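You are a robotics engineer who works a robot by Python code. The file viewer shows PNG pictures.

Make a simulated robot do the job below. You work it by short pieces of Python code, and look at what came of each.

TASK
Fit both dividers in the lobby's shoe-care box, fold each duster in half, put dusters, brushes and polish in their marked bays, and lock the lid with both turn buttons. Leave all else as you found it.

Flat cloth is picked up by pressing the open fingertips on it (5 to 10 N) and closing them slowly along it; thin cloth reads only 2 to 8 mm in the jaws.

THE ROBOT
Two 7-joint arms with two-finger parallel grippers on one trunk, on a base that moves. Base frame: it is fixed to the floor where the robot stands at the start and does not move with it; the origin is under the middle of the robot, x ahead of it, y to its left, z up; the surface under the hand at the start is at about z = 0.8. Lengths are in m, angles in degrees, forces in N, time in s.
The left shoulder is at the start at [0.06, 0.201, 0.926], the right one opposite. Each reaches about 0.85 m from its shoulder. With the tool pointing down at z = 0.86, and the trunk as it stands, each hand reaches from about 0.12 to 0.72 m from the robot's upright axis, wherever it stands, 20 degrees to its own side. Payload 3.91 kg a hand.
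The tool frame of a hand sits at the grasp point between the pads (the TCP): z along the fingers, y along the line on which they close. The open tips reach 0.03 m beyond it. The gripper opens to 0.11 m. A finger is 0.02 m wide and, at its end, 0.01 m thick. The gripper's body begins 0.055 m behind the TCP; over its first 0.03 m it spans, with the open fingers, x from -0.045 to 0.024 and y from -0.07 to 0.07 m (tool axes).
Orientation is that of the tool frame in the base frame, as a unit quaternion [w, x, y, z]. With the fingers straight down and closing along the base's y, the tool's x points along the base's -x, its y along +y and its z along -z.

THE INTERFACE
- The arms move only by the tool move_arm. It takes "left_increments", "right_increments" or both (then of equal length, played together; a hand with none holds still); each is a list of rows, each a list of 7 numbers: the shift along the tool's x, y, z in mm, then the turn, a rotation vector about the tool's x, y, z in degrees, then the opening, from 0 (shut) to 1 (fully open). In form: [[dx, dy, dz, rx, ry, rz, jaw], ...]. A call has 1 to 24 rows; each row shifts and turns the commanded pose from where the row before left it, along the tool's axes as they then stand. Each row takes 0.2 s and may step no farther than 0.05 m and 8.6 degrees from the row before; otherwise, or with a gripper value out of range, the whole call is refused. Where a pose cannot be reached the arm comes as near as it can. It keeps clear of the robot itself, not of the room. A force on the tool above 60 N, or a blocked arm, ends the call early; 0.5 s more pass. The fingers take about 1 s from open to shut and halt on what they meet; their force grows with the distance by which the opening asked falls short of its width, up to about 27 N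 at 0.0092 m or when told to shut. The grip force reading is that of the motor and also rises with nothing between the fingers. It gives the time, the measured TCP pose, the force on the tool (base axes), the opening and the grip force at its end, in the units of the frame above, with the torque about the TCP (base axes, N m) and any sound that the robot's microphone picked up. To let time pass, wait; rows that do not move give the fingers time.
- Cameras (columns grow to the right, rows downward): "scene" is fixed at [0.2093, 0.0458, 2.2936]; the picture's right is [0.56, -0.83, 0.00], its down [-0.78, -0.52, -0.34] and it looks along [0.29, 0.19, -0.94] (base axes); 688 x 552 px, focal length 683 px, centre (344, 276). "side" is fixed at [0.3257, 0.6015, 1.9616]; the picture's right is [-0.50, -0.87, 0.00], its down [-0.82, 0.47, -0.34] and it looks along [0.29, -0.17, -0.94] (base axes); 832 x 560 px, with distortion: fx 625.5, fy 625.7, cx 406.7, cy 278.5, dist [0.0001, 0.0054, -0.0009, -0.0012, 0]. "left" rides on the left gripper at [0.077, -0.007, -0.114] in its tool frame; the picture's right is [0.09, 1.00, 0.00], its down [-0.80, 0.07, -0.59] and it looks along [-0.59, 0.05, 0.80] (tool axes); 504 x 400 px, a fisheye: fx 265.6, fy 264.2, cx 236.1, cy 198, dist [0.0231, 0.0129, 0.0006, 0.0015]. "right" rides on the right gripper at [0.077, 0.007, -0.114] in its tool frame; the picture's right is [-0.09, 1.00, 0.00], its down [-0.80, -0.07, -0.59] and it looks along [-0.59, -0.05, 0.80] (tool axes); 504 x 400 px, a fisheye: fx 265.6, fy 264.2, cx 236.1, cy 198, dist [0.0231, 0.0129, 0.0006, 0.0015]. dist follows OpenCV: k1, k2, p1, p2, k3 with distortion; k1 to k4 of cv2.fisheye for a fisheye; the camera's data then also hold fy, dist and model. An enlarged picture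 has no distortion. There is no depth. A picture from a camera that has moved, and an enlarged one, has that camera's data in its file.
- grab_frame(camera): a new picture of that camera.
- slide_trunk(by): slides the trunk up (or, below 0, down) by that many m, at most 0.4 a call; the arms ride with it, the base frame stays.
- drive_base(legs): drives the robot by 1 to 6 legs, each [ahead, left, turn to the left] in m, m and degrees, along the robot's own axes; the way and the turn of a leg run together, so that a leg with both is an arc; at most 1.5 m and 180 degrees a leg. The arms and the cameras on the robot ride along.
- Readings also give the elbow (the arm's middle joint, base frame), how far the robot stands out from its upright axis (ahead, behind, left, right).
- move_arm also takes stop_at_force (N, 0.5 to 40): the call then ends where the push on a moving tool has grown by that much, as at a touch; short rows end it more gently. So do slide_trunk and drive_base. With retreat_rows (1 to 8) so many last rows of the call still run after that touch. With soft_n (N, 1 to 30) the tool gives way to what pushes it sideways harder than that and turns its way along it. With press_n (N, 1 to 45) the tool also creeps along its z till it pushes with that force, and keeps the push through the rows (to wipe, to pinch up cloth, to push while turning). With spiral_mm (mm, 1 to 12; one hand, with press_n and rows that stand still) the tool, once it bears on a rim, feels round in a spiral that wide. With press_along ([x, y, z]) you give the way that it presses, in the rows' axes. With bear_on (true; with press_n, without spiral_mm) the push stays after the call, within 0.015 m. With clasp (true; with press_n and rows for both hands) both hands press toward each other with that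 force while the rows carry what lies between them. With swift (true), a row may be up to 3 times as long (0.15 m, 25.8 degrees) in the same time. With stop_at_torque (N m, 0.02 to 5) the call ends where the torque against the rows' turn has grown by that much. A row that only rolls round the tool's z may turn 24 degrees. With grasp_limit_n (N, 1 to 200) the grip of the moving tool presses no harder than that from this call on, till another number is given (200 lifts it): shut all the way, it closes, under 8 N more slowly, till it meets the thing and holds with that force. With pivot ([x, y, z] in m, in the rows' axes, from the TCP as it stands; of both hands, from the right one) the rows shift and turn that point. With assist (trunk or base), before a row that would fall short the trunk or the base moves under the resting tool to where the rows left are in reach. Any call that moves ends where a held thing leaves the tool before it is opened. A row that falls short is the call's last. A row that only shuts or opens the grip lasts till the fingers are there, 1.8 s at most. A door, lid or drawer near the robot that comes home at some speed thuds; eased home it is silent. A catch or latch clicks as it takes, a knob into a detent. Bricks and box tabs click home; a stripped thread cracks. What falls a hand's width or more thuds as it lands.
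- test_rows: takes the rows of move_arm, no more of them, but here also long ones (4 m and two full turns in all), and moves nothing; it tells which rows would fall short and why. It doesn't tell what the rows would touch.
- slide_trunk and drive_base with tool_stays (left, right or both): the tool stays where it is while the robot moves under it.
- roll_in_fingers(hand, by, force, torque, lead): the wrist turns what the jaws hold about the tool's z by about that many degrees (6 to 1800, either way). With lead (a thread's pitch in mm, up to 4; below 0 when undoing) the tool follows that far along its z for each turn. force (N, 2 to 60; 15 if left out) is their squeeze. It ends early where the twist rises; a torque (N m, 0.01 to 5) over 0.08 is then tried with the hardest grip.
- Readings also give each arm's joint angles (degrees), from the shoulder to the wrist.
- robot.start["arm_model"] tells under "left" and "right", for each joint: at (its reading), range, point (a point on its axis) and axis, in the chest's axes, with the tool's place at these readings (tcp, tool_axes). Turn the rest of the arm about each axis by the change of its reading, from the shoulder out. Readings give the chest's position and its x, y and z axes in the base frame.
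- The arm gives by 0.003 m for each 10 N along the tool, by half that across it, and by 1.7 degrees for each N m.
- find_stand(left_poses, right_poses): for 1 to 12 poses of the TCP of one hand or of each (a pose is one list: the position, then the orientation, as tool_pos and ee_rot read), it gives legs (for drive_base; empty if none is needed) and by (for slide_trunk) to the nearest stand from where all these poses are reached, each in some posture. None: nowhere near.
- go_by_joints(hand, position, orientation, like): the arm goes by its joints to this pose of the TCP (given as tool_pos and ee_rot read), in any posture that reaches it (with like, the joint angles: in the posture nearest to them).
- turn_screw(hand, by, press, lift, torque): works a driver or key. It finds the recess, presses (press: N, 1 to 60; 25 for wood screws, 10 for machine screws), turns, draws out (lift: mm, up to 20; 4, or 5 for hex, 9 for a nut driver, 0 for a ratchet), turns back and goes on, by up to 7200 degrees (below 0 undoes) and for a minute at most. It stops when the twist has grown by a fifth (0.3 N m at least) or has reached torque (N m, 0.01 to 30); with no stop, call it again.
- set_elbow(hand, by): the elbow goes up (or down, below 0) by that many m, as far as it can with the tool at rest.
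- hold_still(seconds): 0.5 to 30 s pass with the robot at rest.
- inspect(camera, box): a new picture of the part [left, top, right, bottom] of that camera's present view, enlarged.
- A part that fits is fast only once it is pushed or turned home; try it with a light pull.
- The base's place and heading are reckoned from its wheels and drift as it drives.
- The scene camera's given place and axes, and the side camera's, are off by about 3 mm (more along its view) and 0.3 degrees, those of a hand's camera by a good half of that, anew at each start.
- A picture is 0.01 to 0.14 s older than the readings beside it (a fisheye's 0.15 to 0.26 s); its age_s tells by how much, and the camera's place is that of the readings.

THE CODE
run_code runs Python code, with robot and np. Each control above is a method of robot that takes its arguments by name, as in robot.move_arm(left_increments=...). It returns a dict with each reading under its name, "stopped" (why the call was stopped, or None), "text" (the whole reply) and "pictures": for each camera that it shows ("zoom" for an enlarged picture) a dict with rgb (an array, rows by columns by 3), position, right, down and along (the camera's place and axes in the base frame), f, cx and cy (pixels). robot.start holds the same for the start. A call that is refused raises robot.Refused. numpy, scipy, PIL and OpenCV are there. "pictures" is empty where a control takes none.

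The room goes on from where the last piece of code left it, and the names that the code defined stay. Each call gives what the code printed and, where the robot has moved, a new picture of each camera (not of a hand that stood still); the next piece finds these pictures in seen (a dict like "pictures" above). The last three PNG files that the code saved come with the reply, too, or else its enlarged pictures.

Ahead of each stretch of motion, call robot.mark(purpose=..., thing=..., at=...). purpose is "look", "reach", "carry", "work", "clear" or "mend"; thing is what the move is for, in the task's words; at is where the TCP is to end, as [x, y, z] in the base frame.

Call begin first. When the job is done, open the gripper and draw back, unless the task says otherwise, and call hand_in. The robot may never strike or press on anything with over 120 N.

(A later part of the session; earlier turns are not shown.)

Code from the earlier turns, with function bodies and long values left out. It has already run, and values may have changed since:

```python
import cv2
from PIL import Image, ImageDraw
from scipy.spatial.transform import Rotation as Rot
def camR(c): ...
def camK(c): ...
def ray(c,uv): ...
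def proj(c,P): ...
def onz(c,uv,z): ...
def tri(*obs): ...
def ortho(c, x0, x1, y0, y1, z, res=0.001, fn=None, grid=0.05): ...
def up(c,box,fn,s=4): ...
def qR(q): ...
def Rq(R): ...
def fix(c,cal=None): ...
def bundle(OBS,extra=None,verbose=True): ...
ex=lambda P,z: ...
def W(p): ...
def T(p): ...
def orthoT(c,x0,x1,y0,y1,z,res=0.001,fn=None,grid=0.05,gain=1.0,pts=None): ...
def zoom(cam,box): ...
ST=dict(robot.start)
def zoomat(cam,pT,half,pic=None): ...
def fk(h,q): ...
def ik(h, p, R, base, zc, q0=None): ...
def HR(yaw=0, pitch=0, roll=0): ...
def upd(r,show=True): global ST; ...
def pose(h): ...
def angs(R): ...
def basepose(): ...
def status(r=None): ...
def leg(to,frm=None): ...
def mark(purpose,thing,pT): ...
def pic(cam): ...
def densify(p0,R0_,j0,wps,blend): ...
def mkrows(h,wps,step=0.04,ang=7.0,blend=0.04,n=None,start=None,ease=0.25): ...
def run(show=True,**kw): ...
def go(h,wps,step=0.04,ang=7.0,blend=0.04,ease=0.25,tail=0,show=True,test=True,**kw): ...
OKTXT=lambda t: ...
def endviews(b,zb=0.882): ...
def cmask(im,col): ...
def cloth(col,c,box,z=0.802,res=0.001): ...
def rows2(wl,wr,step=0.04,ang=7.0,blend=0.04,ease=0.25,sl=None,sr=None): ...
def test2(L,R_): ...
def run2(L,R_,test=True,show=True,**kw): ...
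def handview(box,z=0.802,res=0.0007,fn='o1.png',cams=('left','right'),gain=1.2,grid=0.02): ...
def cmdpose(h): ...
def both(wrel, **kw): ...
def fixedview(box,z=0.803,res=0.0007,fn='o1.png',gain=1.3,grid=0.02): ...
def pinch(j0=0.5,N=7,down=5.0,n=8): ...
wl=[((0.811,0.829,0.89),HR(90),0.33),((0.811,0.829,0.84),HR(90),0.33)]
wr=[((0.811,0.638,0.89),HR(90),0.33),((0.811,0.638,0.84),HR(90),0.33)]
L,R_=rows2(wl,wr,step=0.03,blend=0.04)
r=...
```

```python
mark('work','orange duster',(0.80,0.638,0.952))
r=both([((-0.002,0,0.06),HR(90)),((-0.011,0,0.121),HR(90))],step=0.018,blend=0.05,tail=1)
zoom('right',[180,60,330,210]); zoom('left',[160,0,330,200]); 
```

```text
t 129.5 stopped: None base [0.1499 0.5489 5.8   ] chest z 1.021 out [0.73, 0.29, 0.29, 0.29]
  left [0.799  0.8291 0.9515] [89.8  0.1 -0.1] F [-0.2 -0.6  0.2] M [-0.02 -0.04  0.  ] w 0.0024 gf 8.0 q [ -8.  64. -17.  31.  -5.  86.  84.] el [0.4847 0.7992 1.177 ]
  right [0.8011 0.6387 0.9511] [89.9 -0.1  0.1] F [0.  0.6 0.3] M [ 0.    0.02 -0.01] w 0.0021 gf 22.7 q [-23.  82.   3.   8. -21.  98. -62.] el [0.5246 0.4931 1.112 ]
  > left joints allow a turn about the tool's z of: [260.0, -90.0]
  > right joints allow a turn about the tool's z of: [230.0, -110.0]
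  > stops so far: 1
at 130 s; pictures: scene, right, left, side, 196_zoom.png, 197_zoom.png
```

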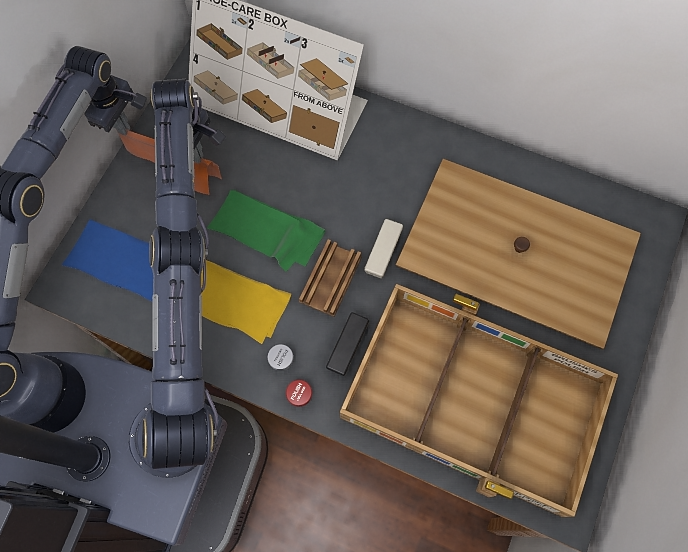

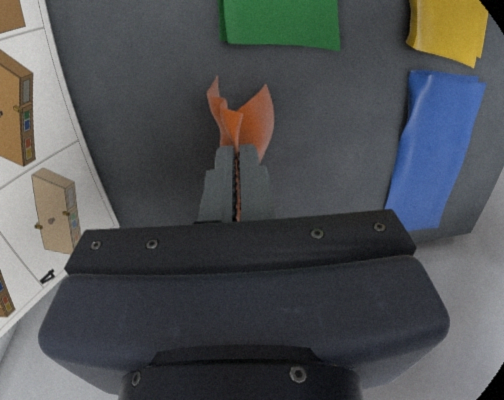

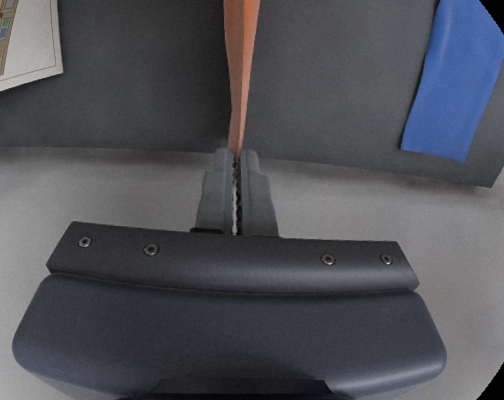

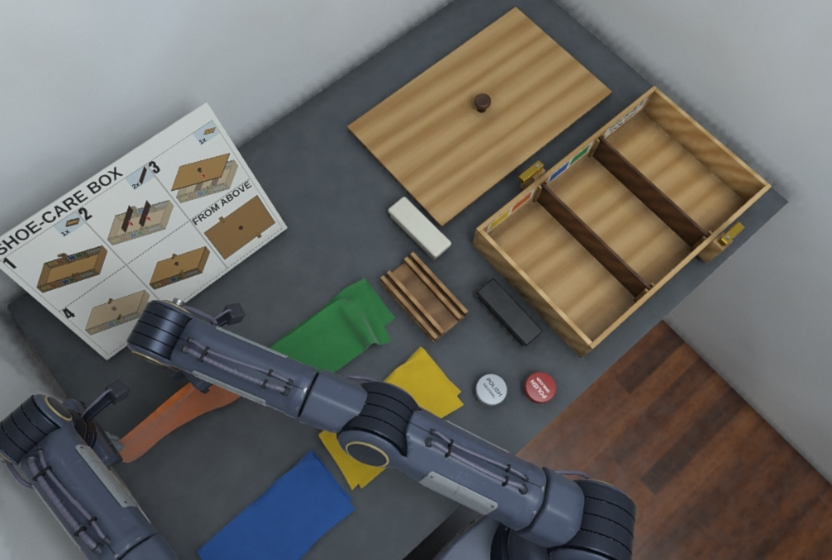

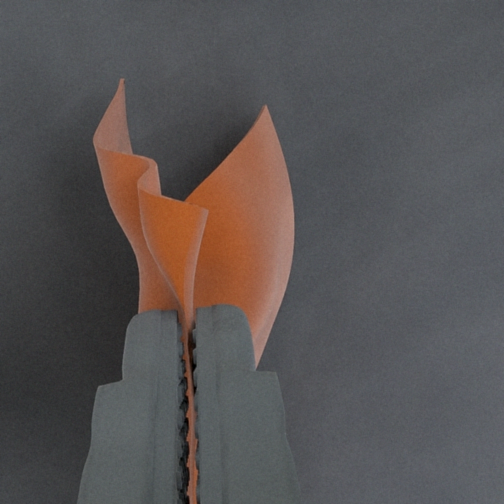

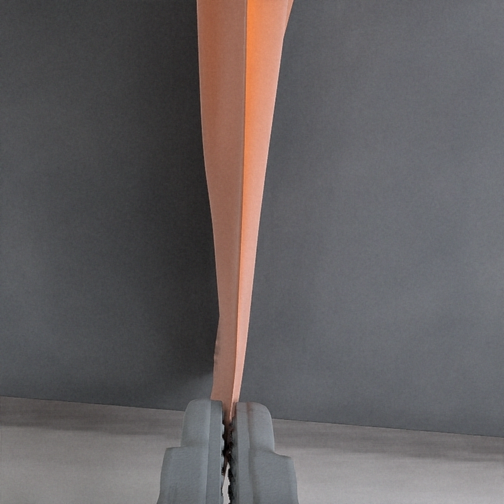

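```python
mark('work','orange duster',(0.779,0.638,0.841))
r=both([((-0.03,0,0.012),HR(90)),((-0.15,0,0.008),HR(90))],step=0.022,blend=0.03,tail=2,show=False)
r=both([((0.003,0,-0.018),HR(90)),((0.028,0,-0.036),HR(90,-3)),((0.129,0,-0.118),HR(90,-8))],step=0.018,blend=0.02)
zoom('right',[180,50,390,230]); 
```

```text
t 136.6 stopped: None base [0.1499 0.5489 5.8   ] chest z 1.0211 out [0.73, 0.29, 0.29, 0.29]
  left [0.7778 0.8289 0.8416] [89.9 -8.2 -0.1] F [-0.3 -1.4  0.3] M [-0.09 -0.04  0.02] w 0.0024 gf 7.6 q [ -5.  72. -18.  35.  -4.  82.  84.] el [0.5049 0.7986 1.132 ]
  right [0.7788 0.6376 0.8415] [90.4 -7.7 -0.5] F [-0.1  1.8  0.9] M [ 0.08 -0.02 -0.02] w 0.0021 gf 22.6 q [-19.  85.   4.  21. -19.  89. -60.] el [0.5358 0.482  1.089 ]
  > left joints allow a turn about the tool's z of: [270.0, -90.0]
  > right joints allow a turn about the tool's z of: [240.0, -110.0]
  > stops so far: 1
at 137 s; pictures: scene, right, left, side, 203_zoom.png
```

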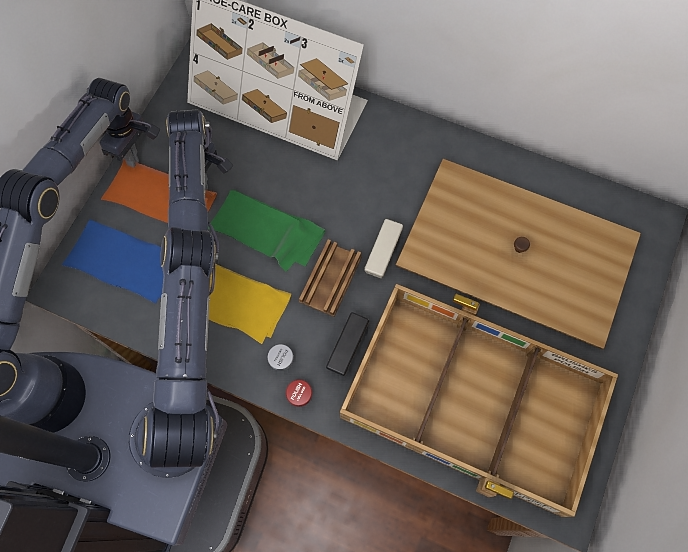

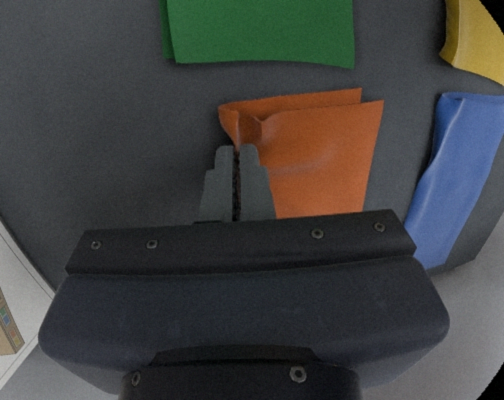

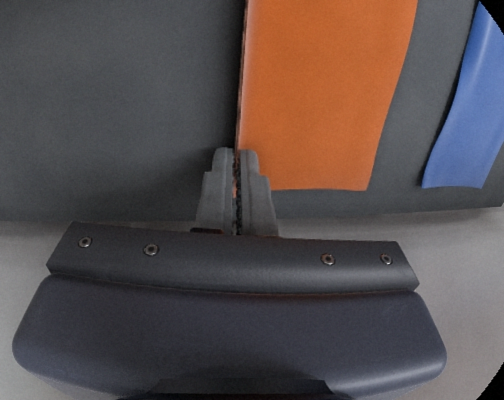

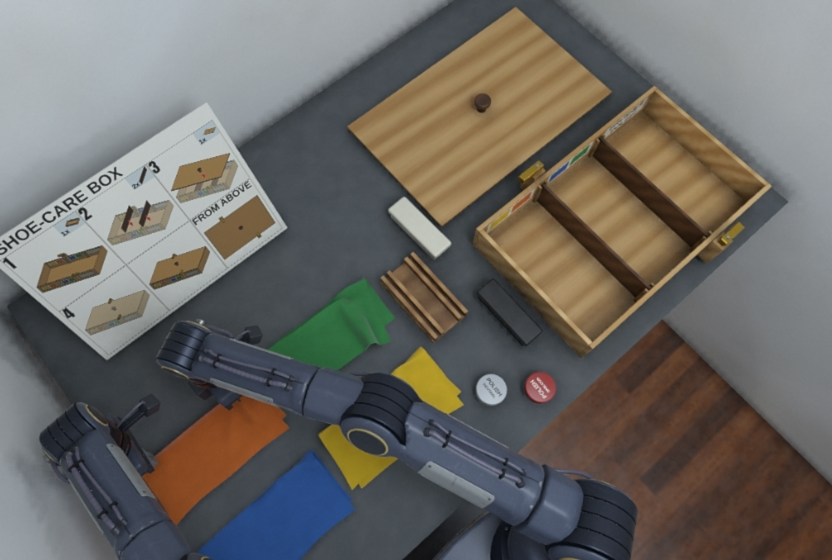

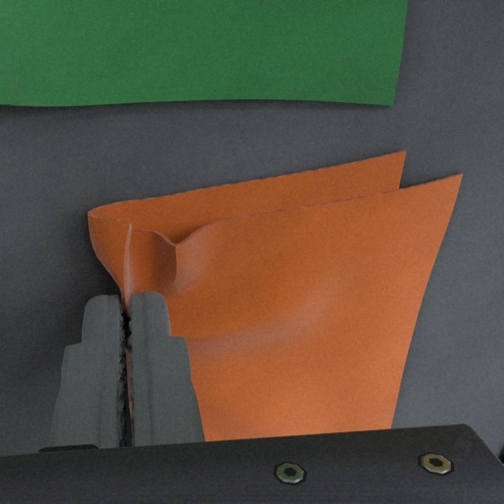

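```python
mark('clear','orange duster',(0.79,0.638,0.88))
r=run(left_increments=[[0,0,0,0,0,0,0.17]],right_increments=[[0,0,0,0,0,0,0.17]],show=False)
r=both([((0.034,0,-0.002),HR(90,2),0.17),((0.028,0,0.045),HR(90,2),0.2),((-0.17,0,0.045),HR(90,0),0.36),((-0.18,0,0.03),HR(90,0),0.36)],step=0.025,blend=0.02)
handview((0.44,0.84,0.58,0.90))
```

```text
t 141.5 stopped: None base [0.1499 0.5489 5.8   ] chest z 1.0211 out [0.53, 0.29, 0.3, 0.3]
  left [0.5979 0.8285 0.8712] [89.9  0.1  0.2] F [-0.5  0.2  0.1] M [-0.03 -0.07  0.  ] w 0.0384 gf 0.0 q [-16.  36. -24. 100.  -9.  45.  88.] el [0.3742 0.8173 1.297 ]
  right [0.5993 0.6379 0.8718] [89.8 -0.2  0.1] F [ 0.2 -0.1  0. ] M [ 0.    0.02 -0.01] w 0.0381 gf 0.0 q [-31.  52.   1.  88. -22.  53. -36.] el [0.4491 0.4357 1.265 ]
  > left joints allow a turn about the tool's z of: [300.0, -140.0]
  > right joints allow a turn about the tool's z of: [260.0, -160.0]
  > stops so far: 1
at 142 s; pictures: scene, right, left, side, o1.png
```

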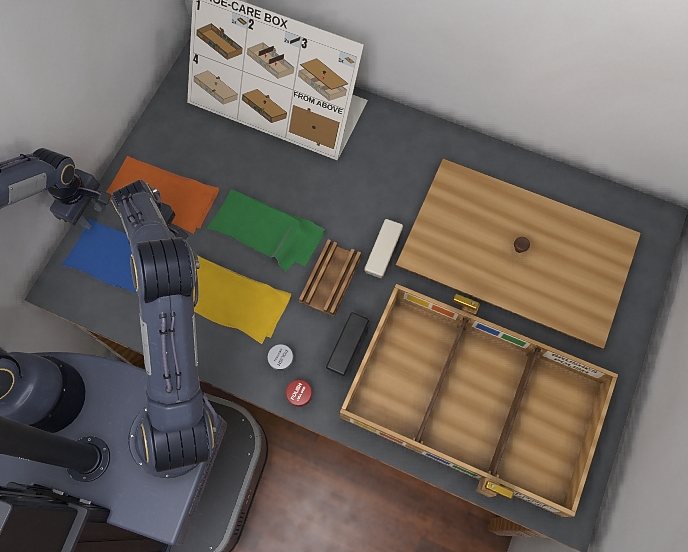

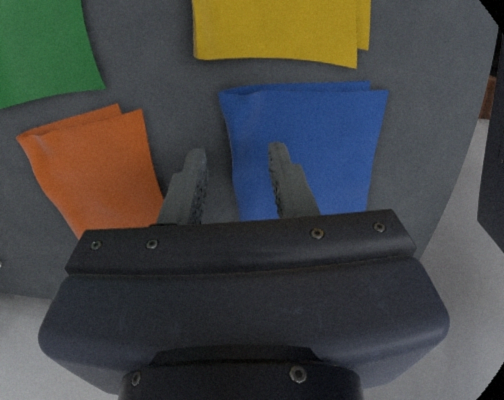

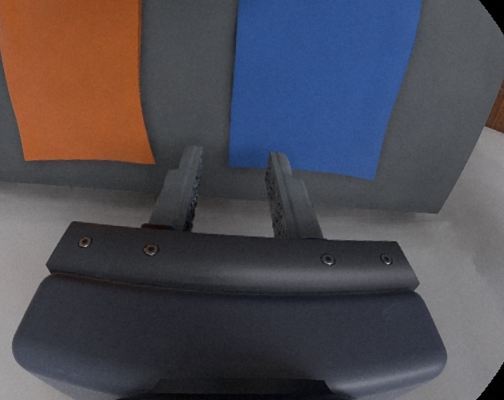

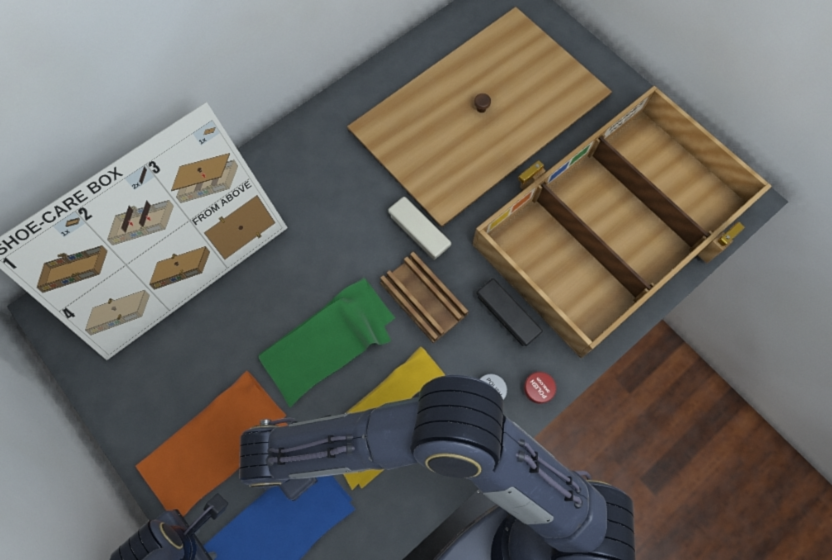

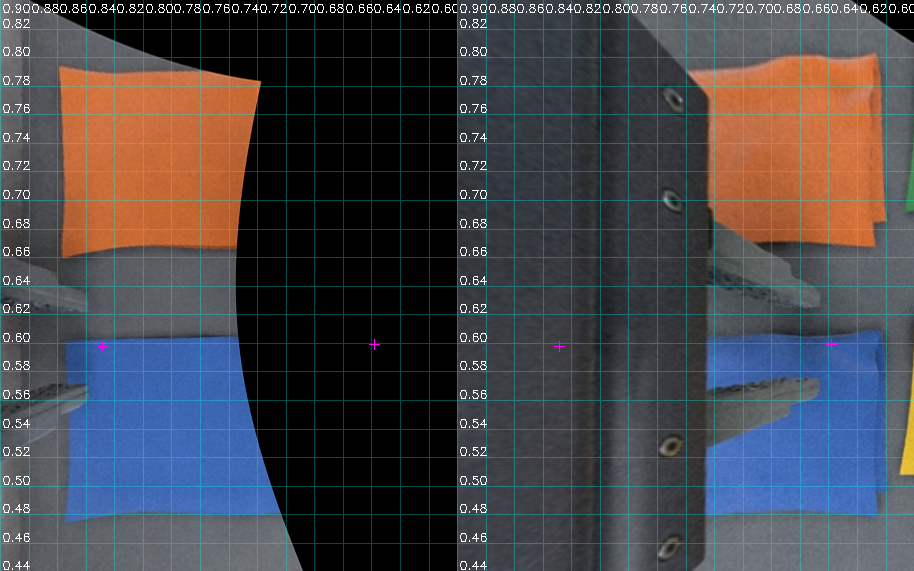

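```python
def foldpinch(w=0.026,N=7,comp=1.0,down=5.0,sgn=1):
    j0=w/0.11
    rows=[[0,0,down/2,0,0,0,j0]]*2+[[0,0,0,0,0,0,j0]]*4
    ws=[w]+[x for x in np.arange(w-0.005,0.0125,-0.005)]+[0]
    for w0,w1 in zip(ws[:-1],ws[1:]):
        rows.append([0,sgn*comp*500*(w0-max(w1,0.003)),0,0,0,0,float(w1/0.11)])
    rows+=[[0,0,0,0,0,0,0]]*3
    return run(left_increments=rows,right_increments=rows,press_n=N)
mark('reach','blue duster',(0.60,0.632,0.832))
L,R_=rows2([((0.598,0.828,0.841),HR(90),0.026/0.11)],[((0.600,0.632,0.841),HR(90),0.026/0.11)],step=0.02)
r=run2(L,R_,show=False)
mark('work','blue duster',(0.588,0.632,0.832))
r=foldpinch()
zoom('right',[180,70,330,210]); zoom('left',[160,20,330,200]); 
handview((0.44,0.66,0.58,0.90))
```

```text
t 145.7 stopped: None base [0.15   0.5489 5.8   ] chest z 1.021 out [0.52, 0.29, 0.3, 0.3]
  left [0.5893 0.8279 0.8324] [90.1  0.2  0.1] F [ 2.6 -0.9  6. ] M [ 0.02 -0.06 -0.02] w 0.0024 gf 26.8 q [-14.  40. -22. 103. -10.  38.  88.] el [0.3928 0.819  1.283 ]
  right [0.5896 0.6327 0.8321] [89.9  0.2  0.5] F [2.9 0.4 8.8] M [-0.08 -0.03  0.  ] w 0.0021 gf 20.8 q [-31.  54.   0.  92. -24.  46. -35.] el [0.458  0.4453 1.254 ]
  > left joints allow a turn about the tool's z of: [300.0, -130.0]
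  > right joints allow a turn about the tool's z of: [260.0, -160.0]
  > stops so far: 1
at 146 s; pictures: scene, right, left, side, o1.png
```

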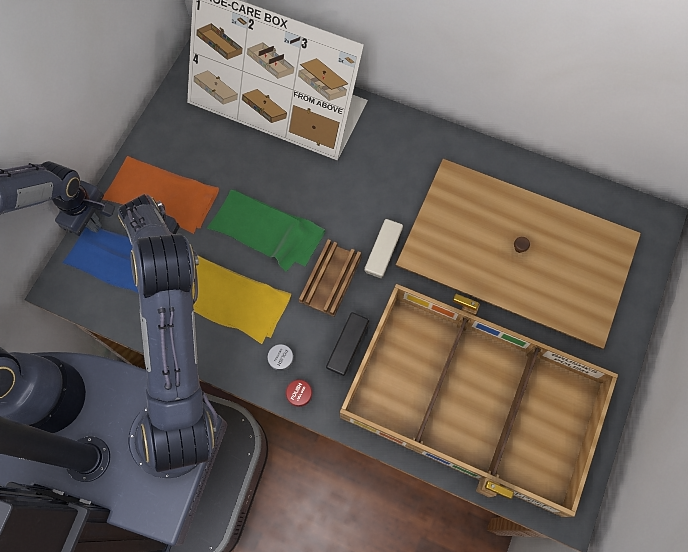

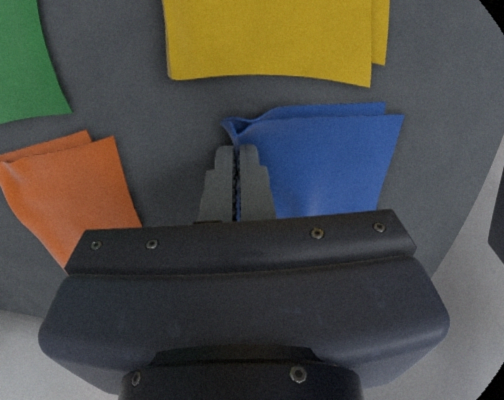

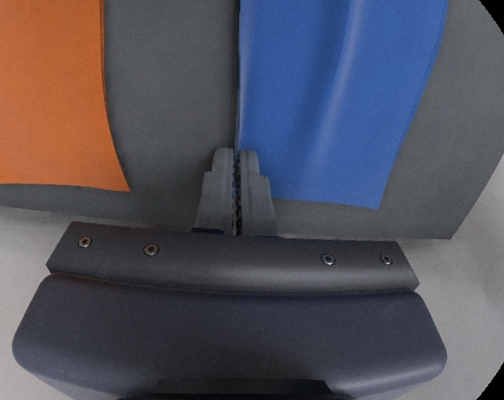

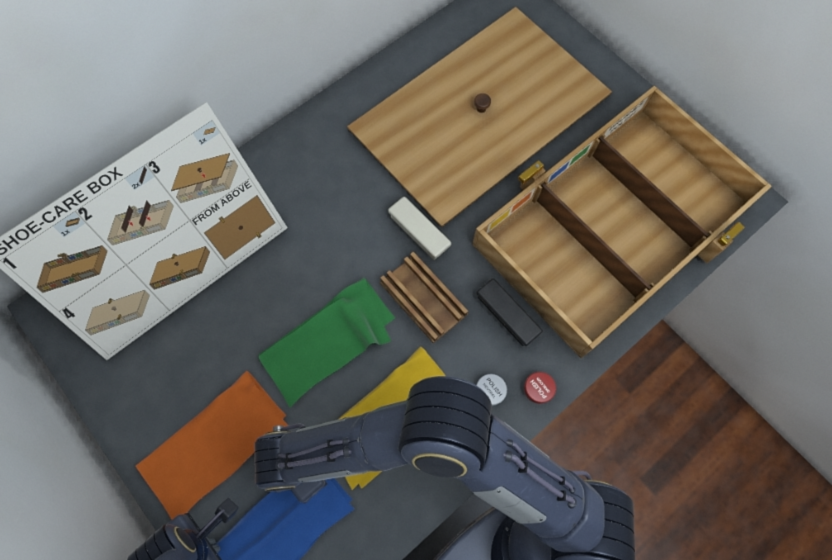

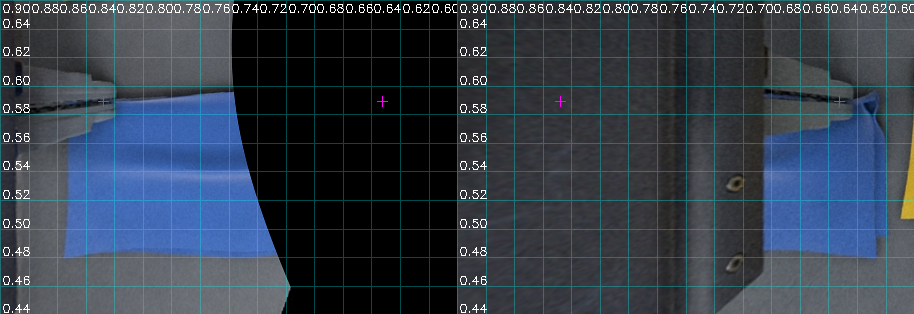

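```python
z=zoom('left',[180,130,300,250]); c=fix(z)
pT=np.array(ST['left_tool_pos']);Rt=qR(ST['left_ee_rot'])
# ortho picture of the plane x=+0.01 of the tool
ys=np.arange(-0.045,0.045,0.0002);zs=np.arange(0.04,-0.06,-0.0002)
Y,Zz=np.meshgrid(ys,zs);P=np.c_[np.full(Y.size,0.01),Y.ravel(),Zz.ravel()]@Rt.T+pT
cc=fix(pic('left')); uv=proj(cc,P).reshape(*Y.shape,2).astype(np.float32)
im=np.clip(cv2.remap(cc['rgb'],uv[...,0],uv[...,1],cv2.INTER_CUBIC)*1.7,0,255).astype(np.uint8)
for y in np.arange(-0.04,0.041,0.01): x=int((y+0.045)/0.0002); cv2.line(im,(x,0),(x,500),(0,255,255),1); cv2.putText(im,'%d'%round(y*1000),(x+2,12),0,0.4,(255,255,255),1)
for zz in np.arange(-0.05,0.04,0.01): x=int((0.04-zz)/0.0002); cv2.line(im,(0,x),(450,x),(0,255,255),1); cv2.putText(im,'%d'%round(zz*1000),(2,x-2),0,0.4,(255,255,255),1)
Image.fromarray(im).save('o1.png')
def pairrows(keys,step=0.035,ang=6.5,blend=0.05,ease=0.25,sep=None):
    # keys: (centre, yaw of both hands, roll, jaw); the hands keep their distance. yaw 90: side by side, yaw 0: left far
    (pl,Rl),(pr,Rr)=cmdpose('left'),cmdpose('right'); d=sep or np.linalg.norm((pl-pr)[:2])
    c0=(pl+pr)/2; Rm=Rot.from_matrix([Rl,Rr]).mean().as_matrix()
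    wps=[(k[0],HR(k[1],0,k[2]),k[3] if len(k)>3 else None) for k in keys]
    rows=mkrows('left',wps,step,ang,blend,start=(c0,Rm),ease=ease); out={'left':[],'right':[]}
    cur={'left':(pl,Rl),'right':(pr,Rr)}; c,R=c0.copy(),Rm.copy(); n=len(rows)
    e0={h:cur[h][0]-(c0-s*Rm[:,0]*d/2) for h,s in(('left',1),('right',-1))}
    for i,w in enumerate(rows):
        c=c+R@np.array(w[:3])/1000; R=R@Rot.from_rotvec(np.radians(w[3:6])).as_matrix()
        for h,s in(('left',1),('right',-1)):
            p=c-s*R[:,0]*d/2+e0[h]*max(0,1-(i+1)/min(n,5)); p0,R1=cur[h]
            out[h].append([float(x) for x in np.r_[R1.T@(p-p0)*1000,np.degrees(Rot.from_matrix(R1.T@R).as_rotvec()),w[6]]]); cur[h]=(p,R)
    return out['left'],out['right']
L,R_=pairrows([((0.589,0.725,0.99),90,0),((0.59,0.39,1.045),5.8,0)],blend=0.07)
print(len(L),test2(L,R_),max(np.linalg.norm(w[:3]) for w in L+R_))
```

```text
21 left hand would fall short: row 21 (row 21: joint 4 at its end (1 is at the shoulder); short by 0.005 m and 1.0 degrees; no clear posture reaches the last pose from here; it does with the base 0.0 m ahead and -0.1 to the left; it does with the tool turned by [-7.0, -13.0, 0.0] degrees about the base axes; with assist the robot looks for a place from which the rows are in reach) 35.76378766360193
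at 146 s; pictures: scene, side, o1.png
```

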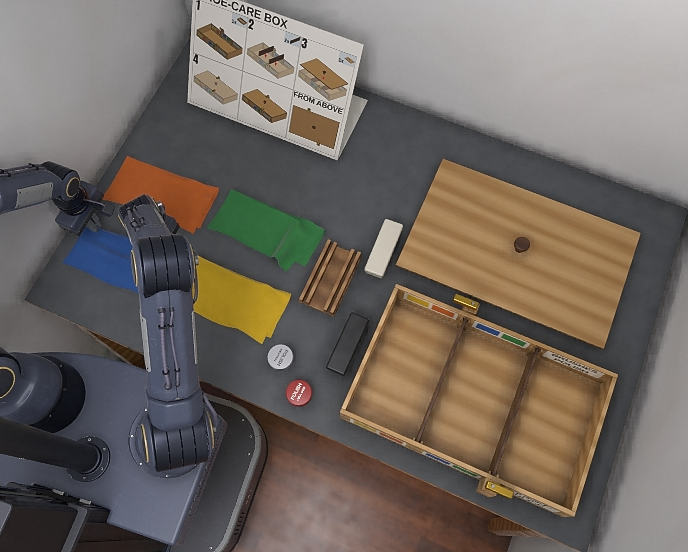

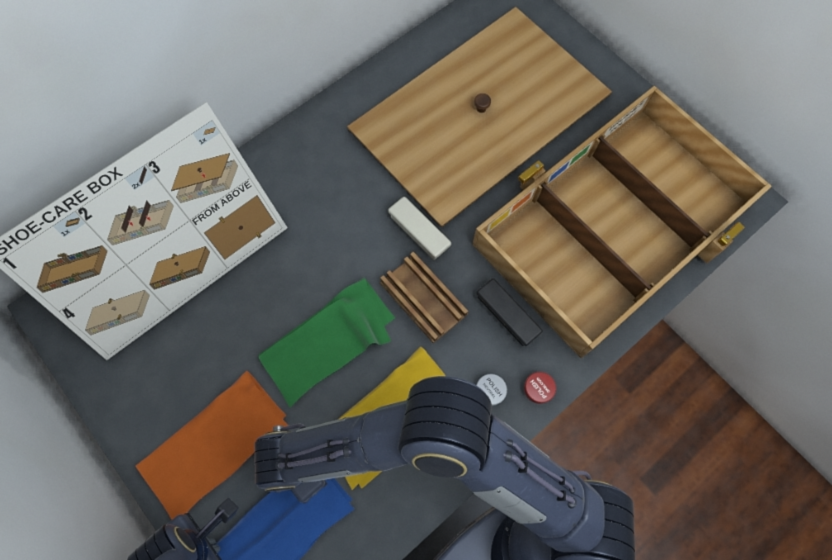

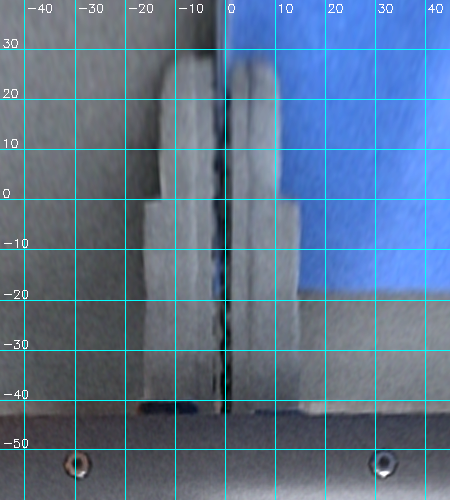

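```python
def rel2T(rel,base=None):
    b=basepose() if base is None else base; th=np.radians(b[2])
    return np.array([b[0]+rel[0]*np.cos(th)-rel[1]*np.sin(th),b[1]+rel[0]*np.sin(th)+rel[1]*np.cos(th),rel[2]])
tg=rel2T((0.4175,-0.06,1.04))
L,R_=pairrows([((0.589,0.725,0.99),90,0),(tg,basepose()[2],0)],step=0.028,blend=0.07)
print(tg,len(L),test2(L,R_),max(np.linalg.norm(w[:3]) for w in L+R_))
mark('carry','blue duster',(0.466,-0.18,0.85))
r=run2(L,R_)
zoom('right',[170,40,330,210]); zoom('left',[160,0,330,200]); 
```

```text
[0.5714 0.5314 1.04  ] 22 every row is in reach 27.283805423815046
t 151.3 stopped: None base [0.1499 0.5489 5.8   ] chest z 1.0209 out [0.57, 0.29, 0.3, 0.34]
  left [0.6669 0.542  1.0403] [ 6.1 -0.1 -0.1] F [-0.4  0.1 -0.2] M [-0.02 -0.03  0.03] w 0.0024 gf 26.8 q [-36.  50.   0.  58. -16.  84.  39.] el [0.4048 0.7121 1.277 ]
  right [0.4732 0.5219 1.0404] [ 6.  -0.4 -0.3] F [0.2 0.4 0.3] M [-0.06  0.    0.01] w 0.0021 gf 21.0 q [-47.  12.  -9. 111. -15.  71.  44.] el [0.2837 0.2971 1.349 ]
  > left joints allow a turn about the tool's z of: [230.0, -140.0]
  > right joints allow a turn about the tool's z of: [130.0, -220.0]
  > stops so far: 1
at 151 s; pictures: scene, right, left, side, 226_zoom.png, 227_zoom.png
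```

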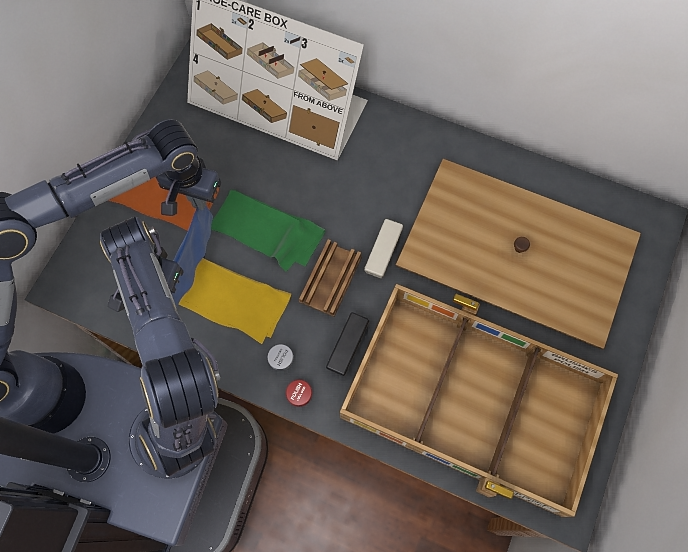

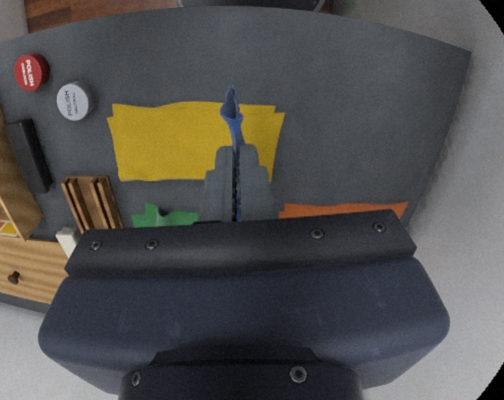

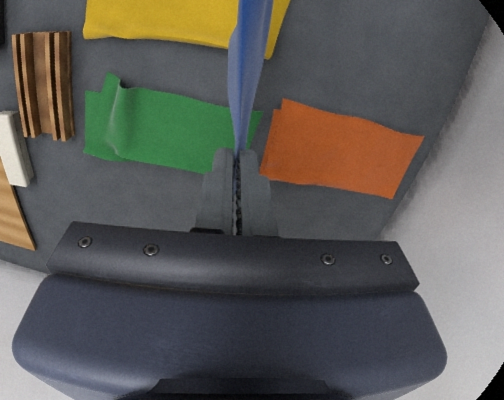

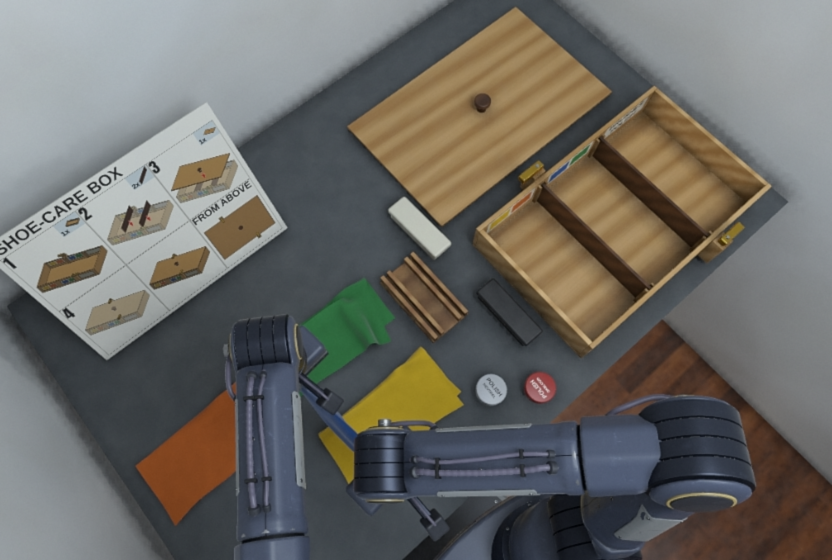

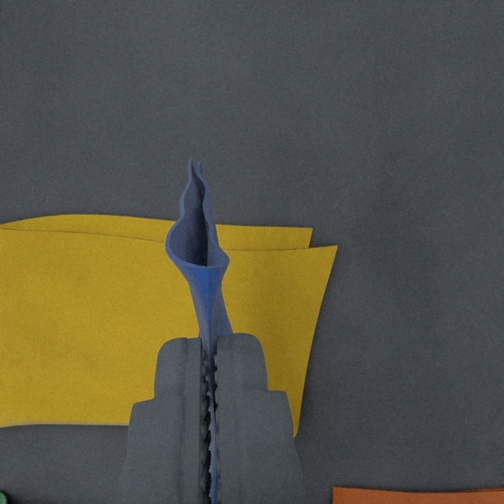

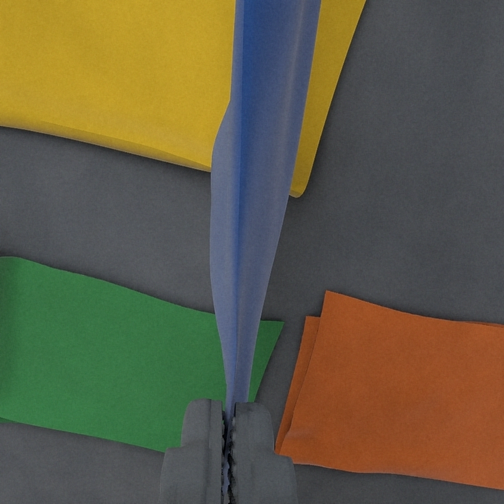

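```python
mark('carry','blue duster',(0.466,-0.18,0.85))
r=upd(robot.drive_base(legs=[leg((0.138,0.035,0))]))
handview((0.38,0.76,-0.26,0.14),z=0.868,res=0.0008)
```

```text
t 154.4 stopped: None base [ 0.1347  0.0543 -0.8   ] chest z 1.0209 out [0.57, 0.29, 0.3, 0.34]
  left [ 0.6491 -0.0124  1.04  ] [-0.1 -0.1 -0.1] F [-0.7  0.1 -0.4] M [-0.03 -0.04  0.03] w 0.0024 gf 27.0 q [-35.  50.   0.  58. -16.  84.  39.] el [0.4067 0.1853 1.2771]
  right [ 0.4542 -0.0111  1.0407] [-0.2 -0.4 -0.3] F [0.7 0.4 0.3] M [-0.05  0.05  0.01] w 0.0021 gf 20.7 q [-47.  12.  -9. 110. -15.  71.  44.] el [ 0.2415 -0.2146  1.349 ]
  > stops so far: 1
at 155 s; pictures: scene, right, left, side, o1.png
```

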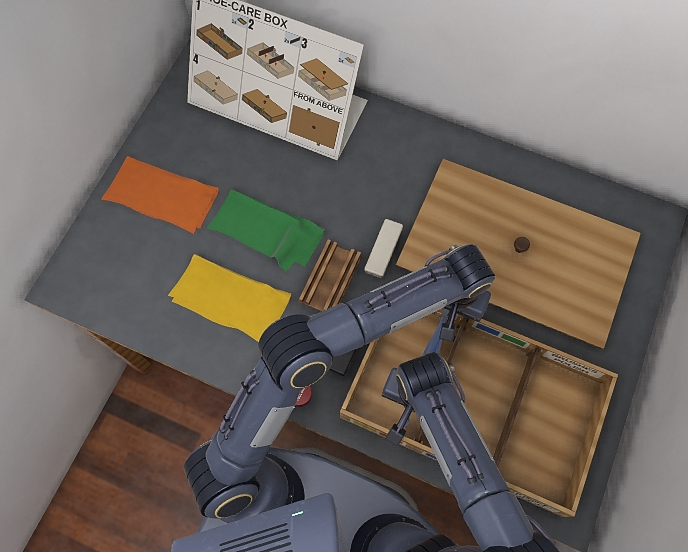

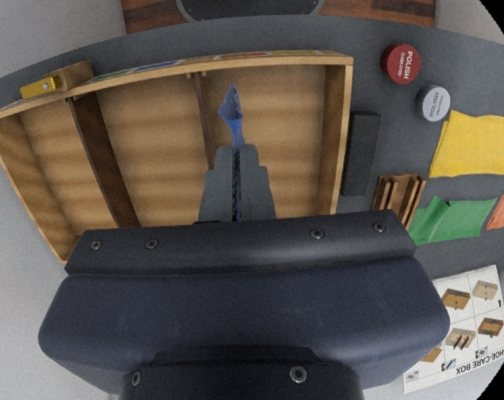

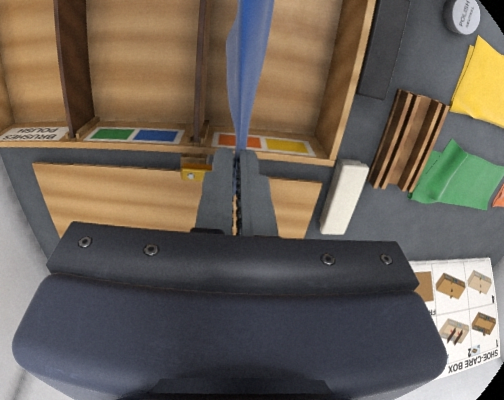

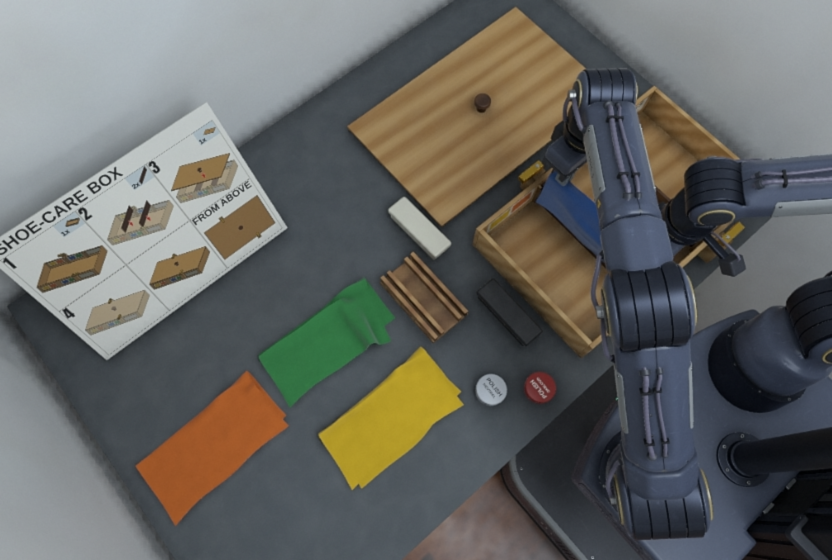

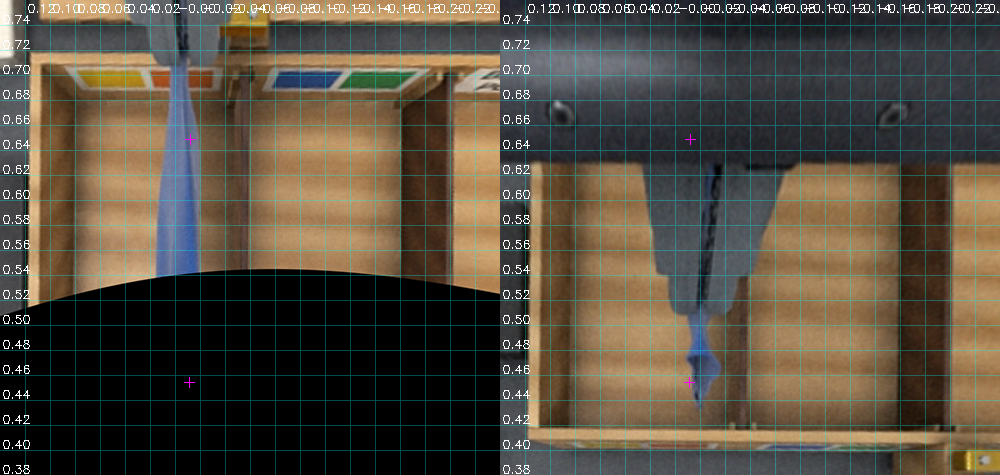

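```python
def ribviews(bs=(-0.053,-0.2162),half=0.025,fn='o1.png',cams=(('left',0.70),('right',0.425))):
    ims=[]
    for cam,a in cams:
        c=pic(cam); row=[]
        for b in bs:
            z=zoomat(cam,[a,b,0.868],40,c)
            orthoT(fix(z),a-half,a+half,b-half,b+half,0.868,0.00015,fn,0.01,1.5,pts=[(0.7045 if a>0.6 else 0.424,b)]); row.append(np.array(Image.open(fn)))
        ims.append(np.hstack(row))
    Image.fromarray(np.vstack(ims)).save(fn)
ribviews()
```

```text
at 156 s; pictures: o1.png
```

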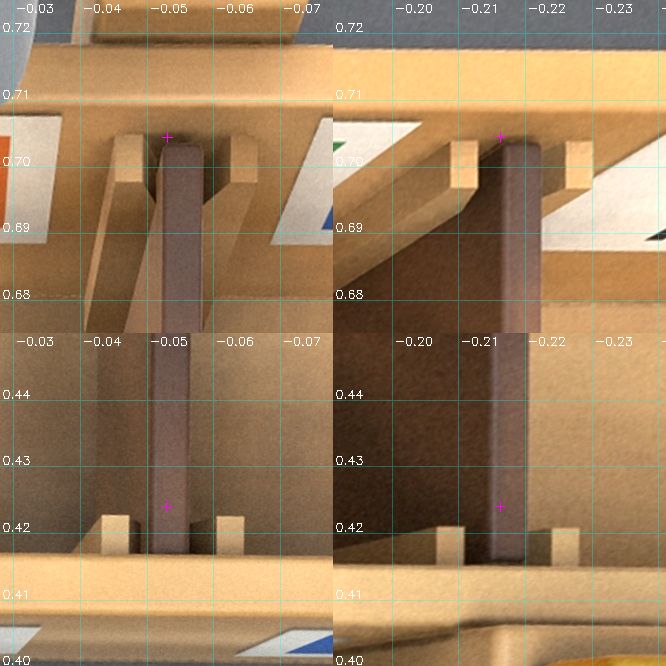

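```python
A=0.5605
L,R_=pairrows([((A,-0.069,1.03),-0.4,0),((A,-0.069,0.948),-0.4,0),((A,-0.09,0.932),-0.4,0),((A,-0.184,0.846),-0.4,0)],step=0.017,blend=0.02)
print(len(L),test2(L,R_))
mark('carry','blue duster',(0.463,-0.184,0.846))
r=run2(L,R_)
handview((0.38,0.76,-0.26,0.0),z=0.808,res=0.0008)
```

```text
20 every row is in reach
t 160.0 stopped: None base [ 0.1346  0.0545 -0.8   ] chest z 1.021 out [0.58, 0.29, 0.3, 0.34]
  left [ 0.6582 -0.1854  0.846 ] [-0.2 -0.1 -0.1] F [-0.5  0.2  0.1] M [-0.03 -0.03  0.03] w 0.0024 gf 26.6 q [-42.  89.   0.  24. -15.  80.  47.] el [0.4455 0.041  1.103 ]
  right [ 0.4638 -0.1841  0.8468] [-0.3  0.1  0.1] F [0.8 0.3 3.6] M [-0.05  0.02  0.  ] w 0.0024 gf 20.7 q [-16.  22. -23. 131. -24.  28.  16.] el [ 0.317  -0.2243  1.327 ]
  > left joints allow a turn about the tool's z of: [220.0, -130.0]
  > right joints allow a turn about the tool's z of: [240.0, -220.0]
  > stops so far: 1
at 160 s; pictures: scene, right, left, side, o1.png
```

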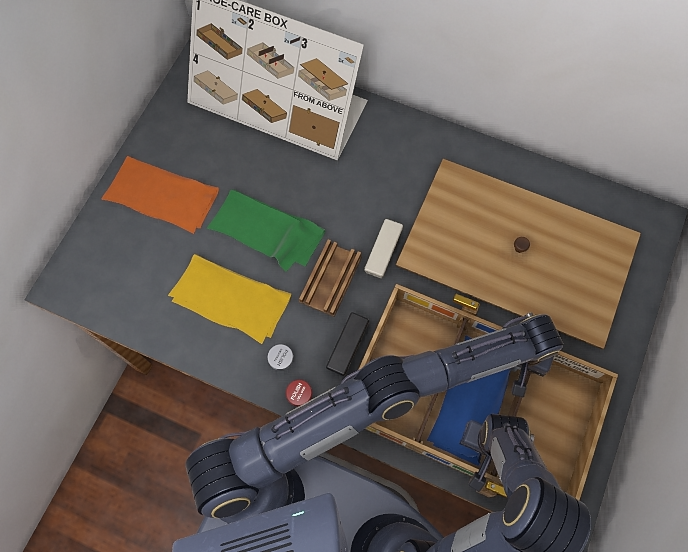

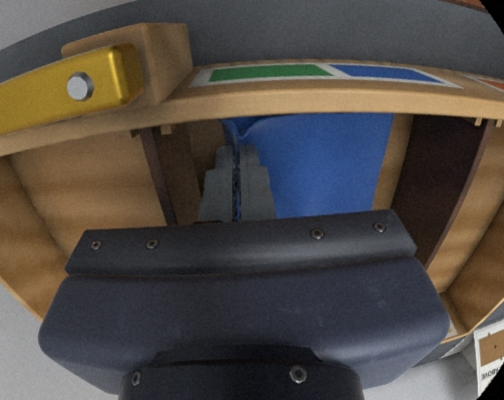

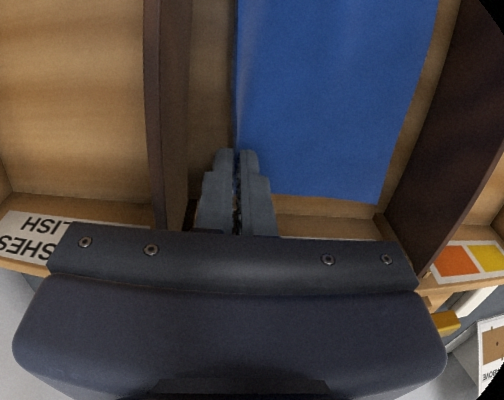

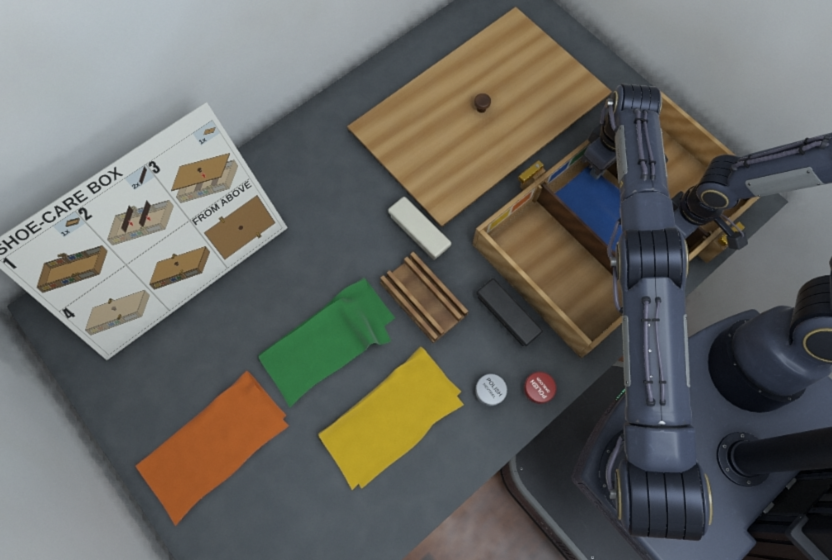

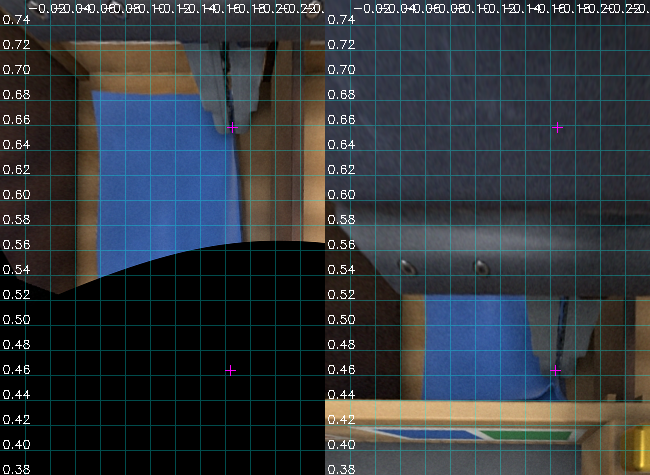

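```python
def bayrelease(sgn=-1,zup=0.93):
    r=run(left_increments=[[0,0,0,0,0,0,0.13]],right_increments=[[0,0,0,0,0,0,0.13]],show=False)
    c=(pose('left')[0]+pose('right')[0])/2; y=angs(pose('left')[1])[0]
    return c,y
mark('clear','blue duster',(0.463,-0.189,0.95))
c,y=bayrelease()
tg=rel2T((0.53,0,0.975))
L,R_=pairrows([(c+[0,-0.005,0.002],y,-5,0.13),(c+[0,0.0,0.035],y,-4,0.13),(c+[0,0.012,0.115],y,0,0.2),(tg,90+basepose()[2],0,0.3)],step=0.035,ang=7.5,blend=0.03,sep=0.195)
print(len(L),test2(L,R_))
r=run2(L,R_)
fixedview((0.40,0.73,-0.24,-0.03),z=0.808,res=0.0006)
```

```text
19 every row is in reach
t 165.8 stopped: None base [ 0.1346  0.0545 -0.8   ] chest z 1.0212 out [0.59, 0.29, 0.3, 0.29]
  left [0.6638 0.1447 0.9744] [89.5  0.5 -0.2] F [-0.5  0.1  0. ] M [-0.01 -0.07  0.  ] w 0.0312 gf 0.1 q [-31.  41. -21.  79.  -6.  67. 107.] el [0.3847 0.232  1.301 ]
  right [ 0.6639 -0.0495  0.9749] [89.  -0.1 -0.4] F [-0.2  0.2  0.1] M [-0.03 -0.01 -0.01] w 0.033 gf 0.1 q [-21.  40.  -4.  78. -18.  70. -64.] el [ 0.3962 -0.1686  1.292 ]
  > left joints allow a turn about the tool's z of: [310.0, -110.0]
  > right joints allow a turn about the tool's z of: [280.0, -120.0]
  > stops so far: 1
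at 166 s; pictures: scene, right, left, side, o1.png
```

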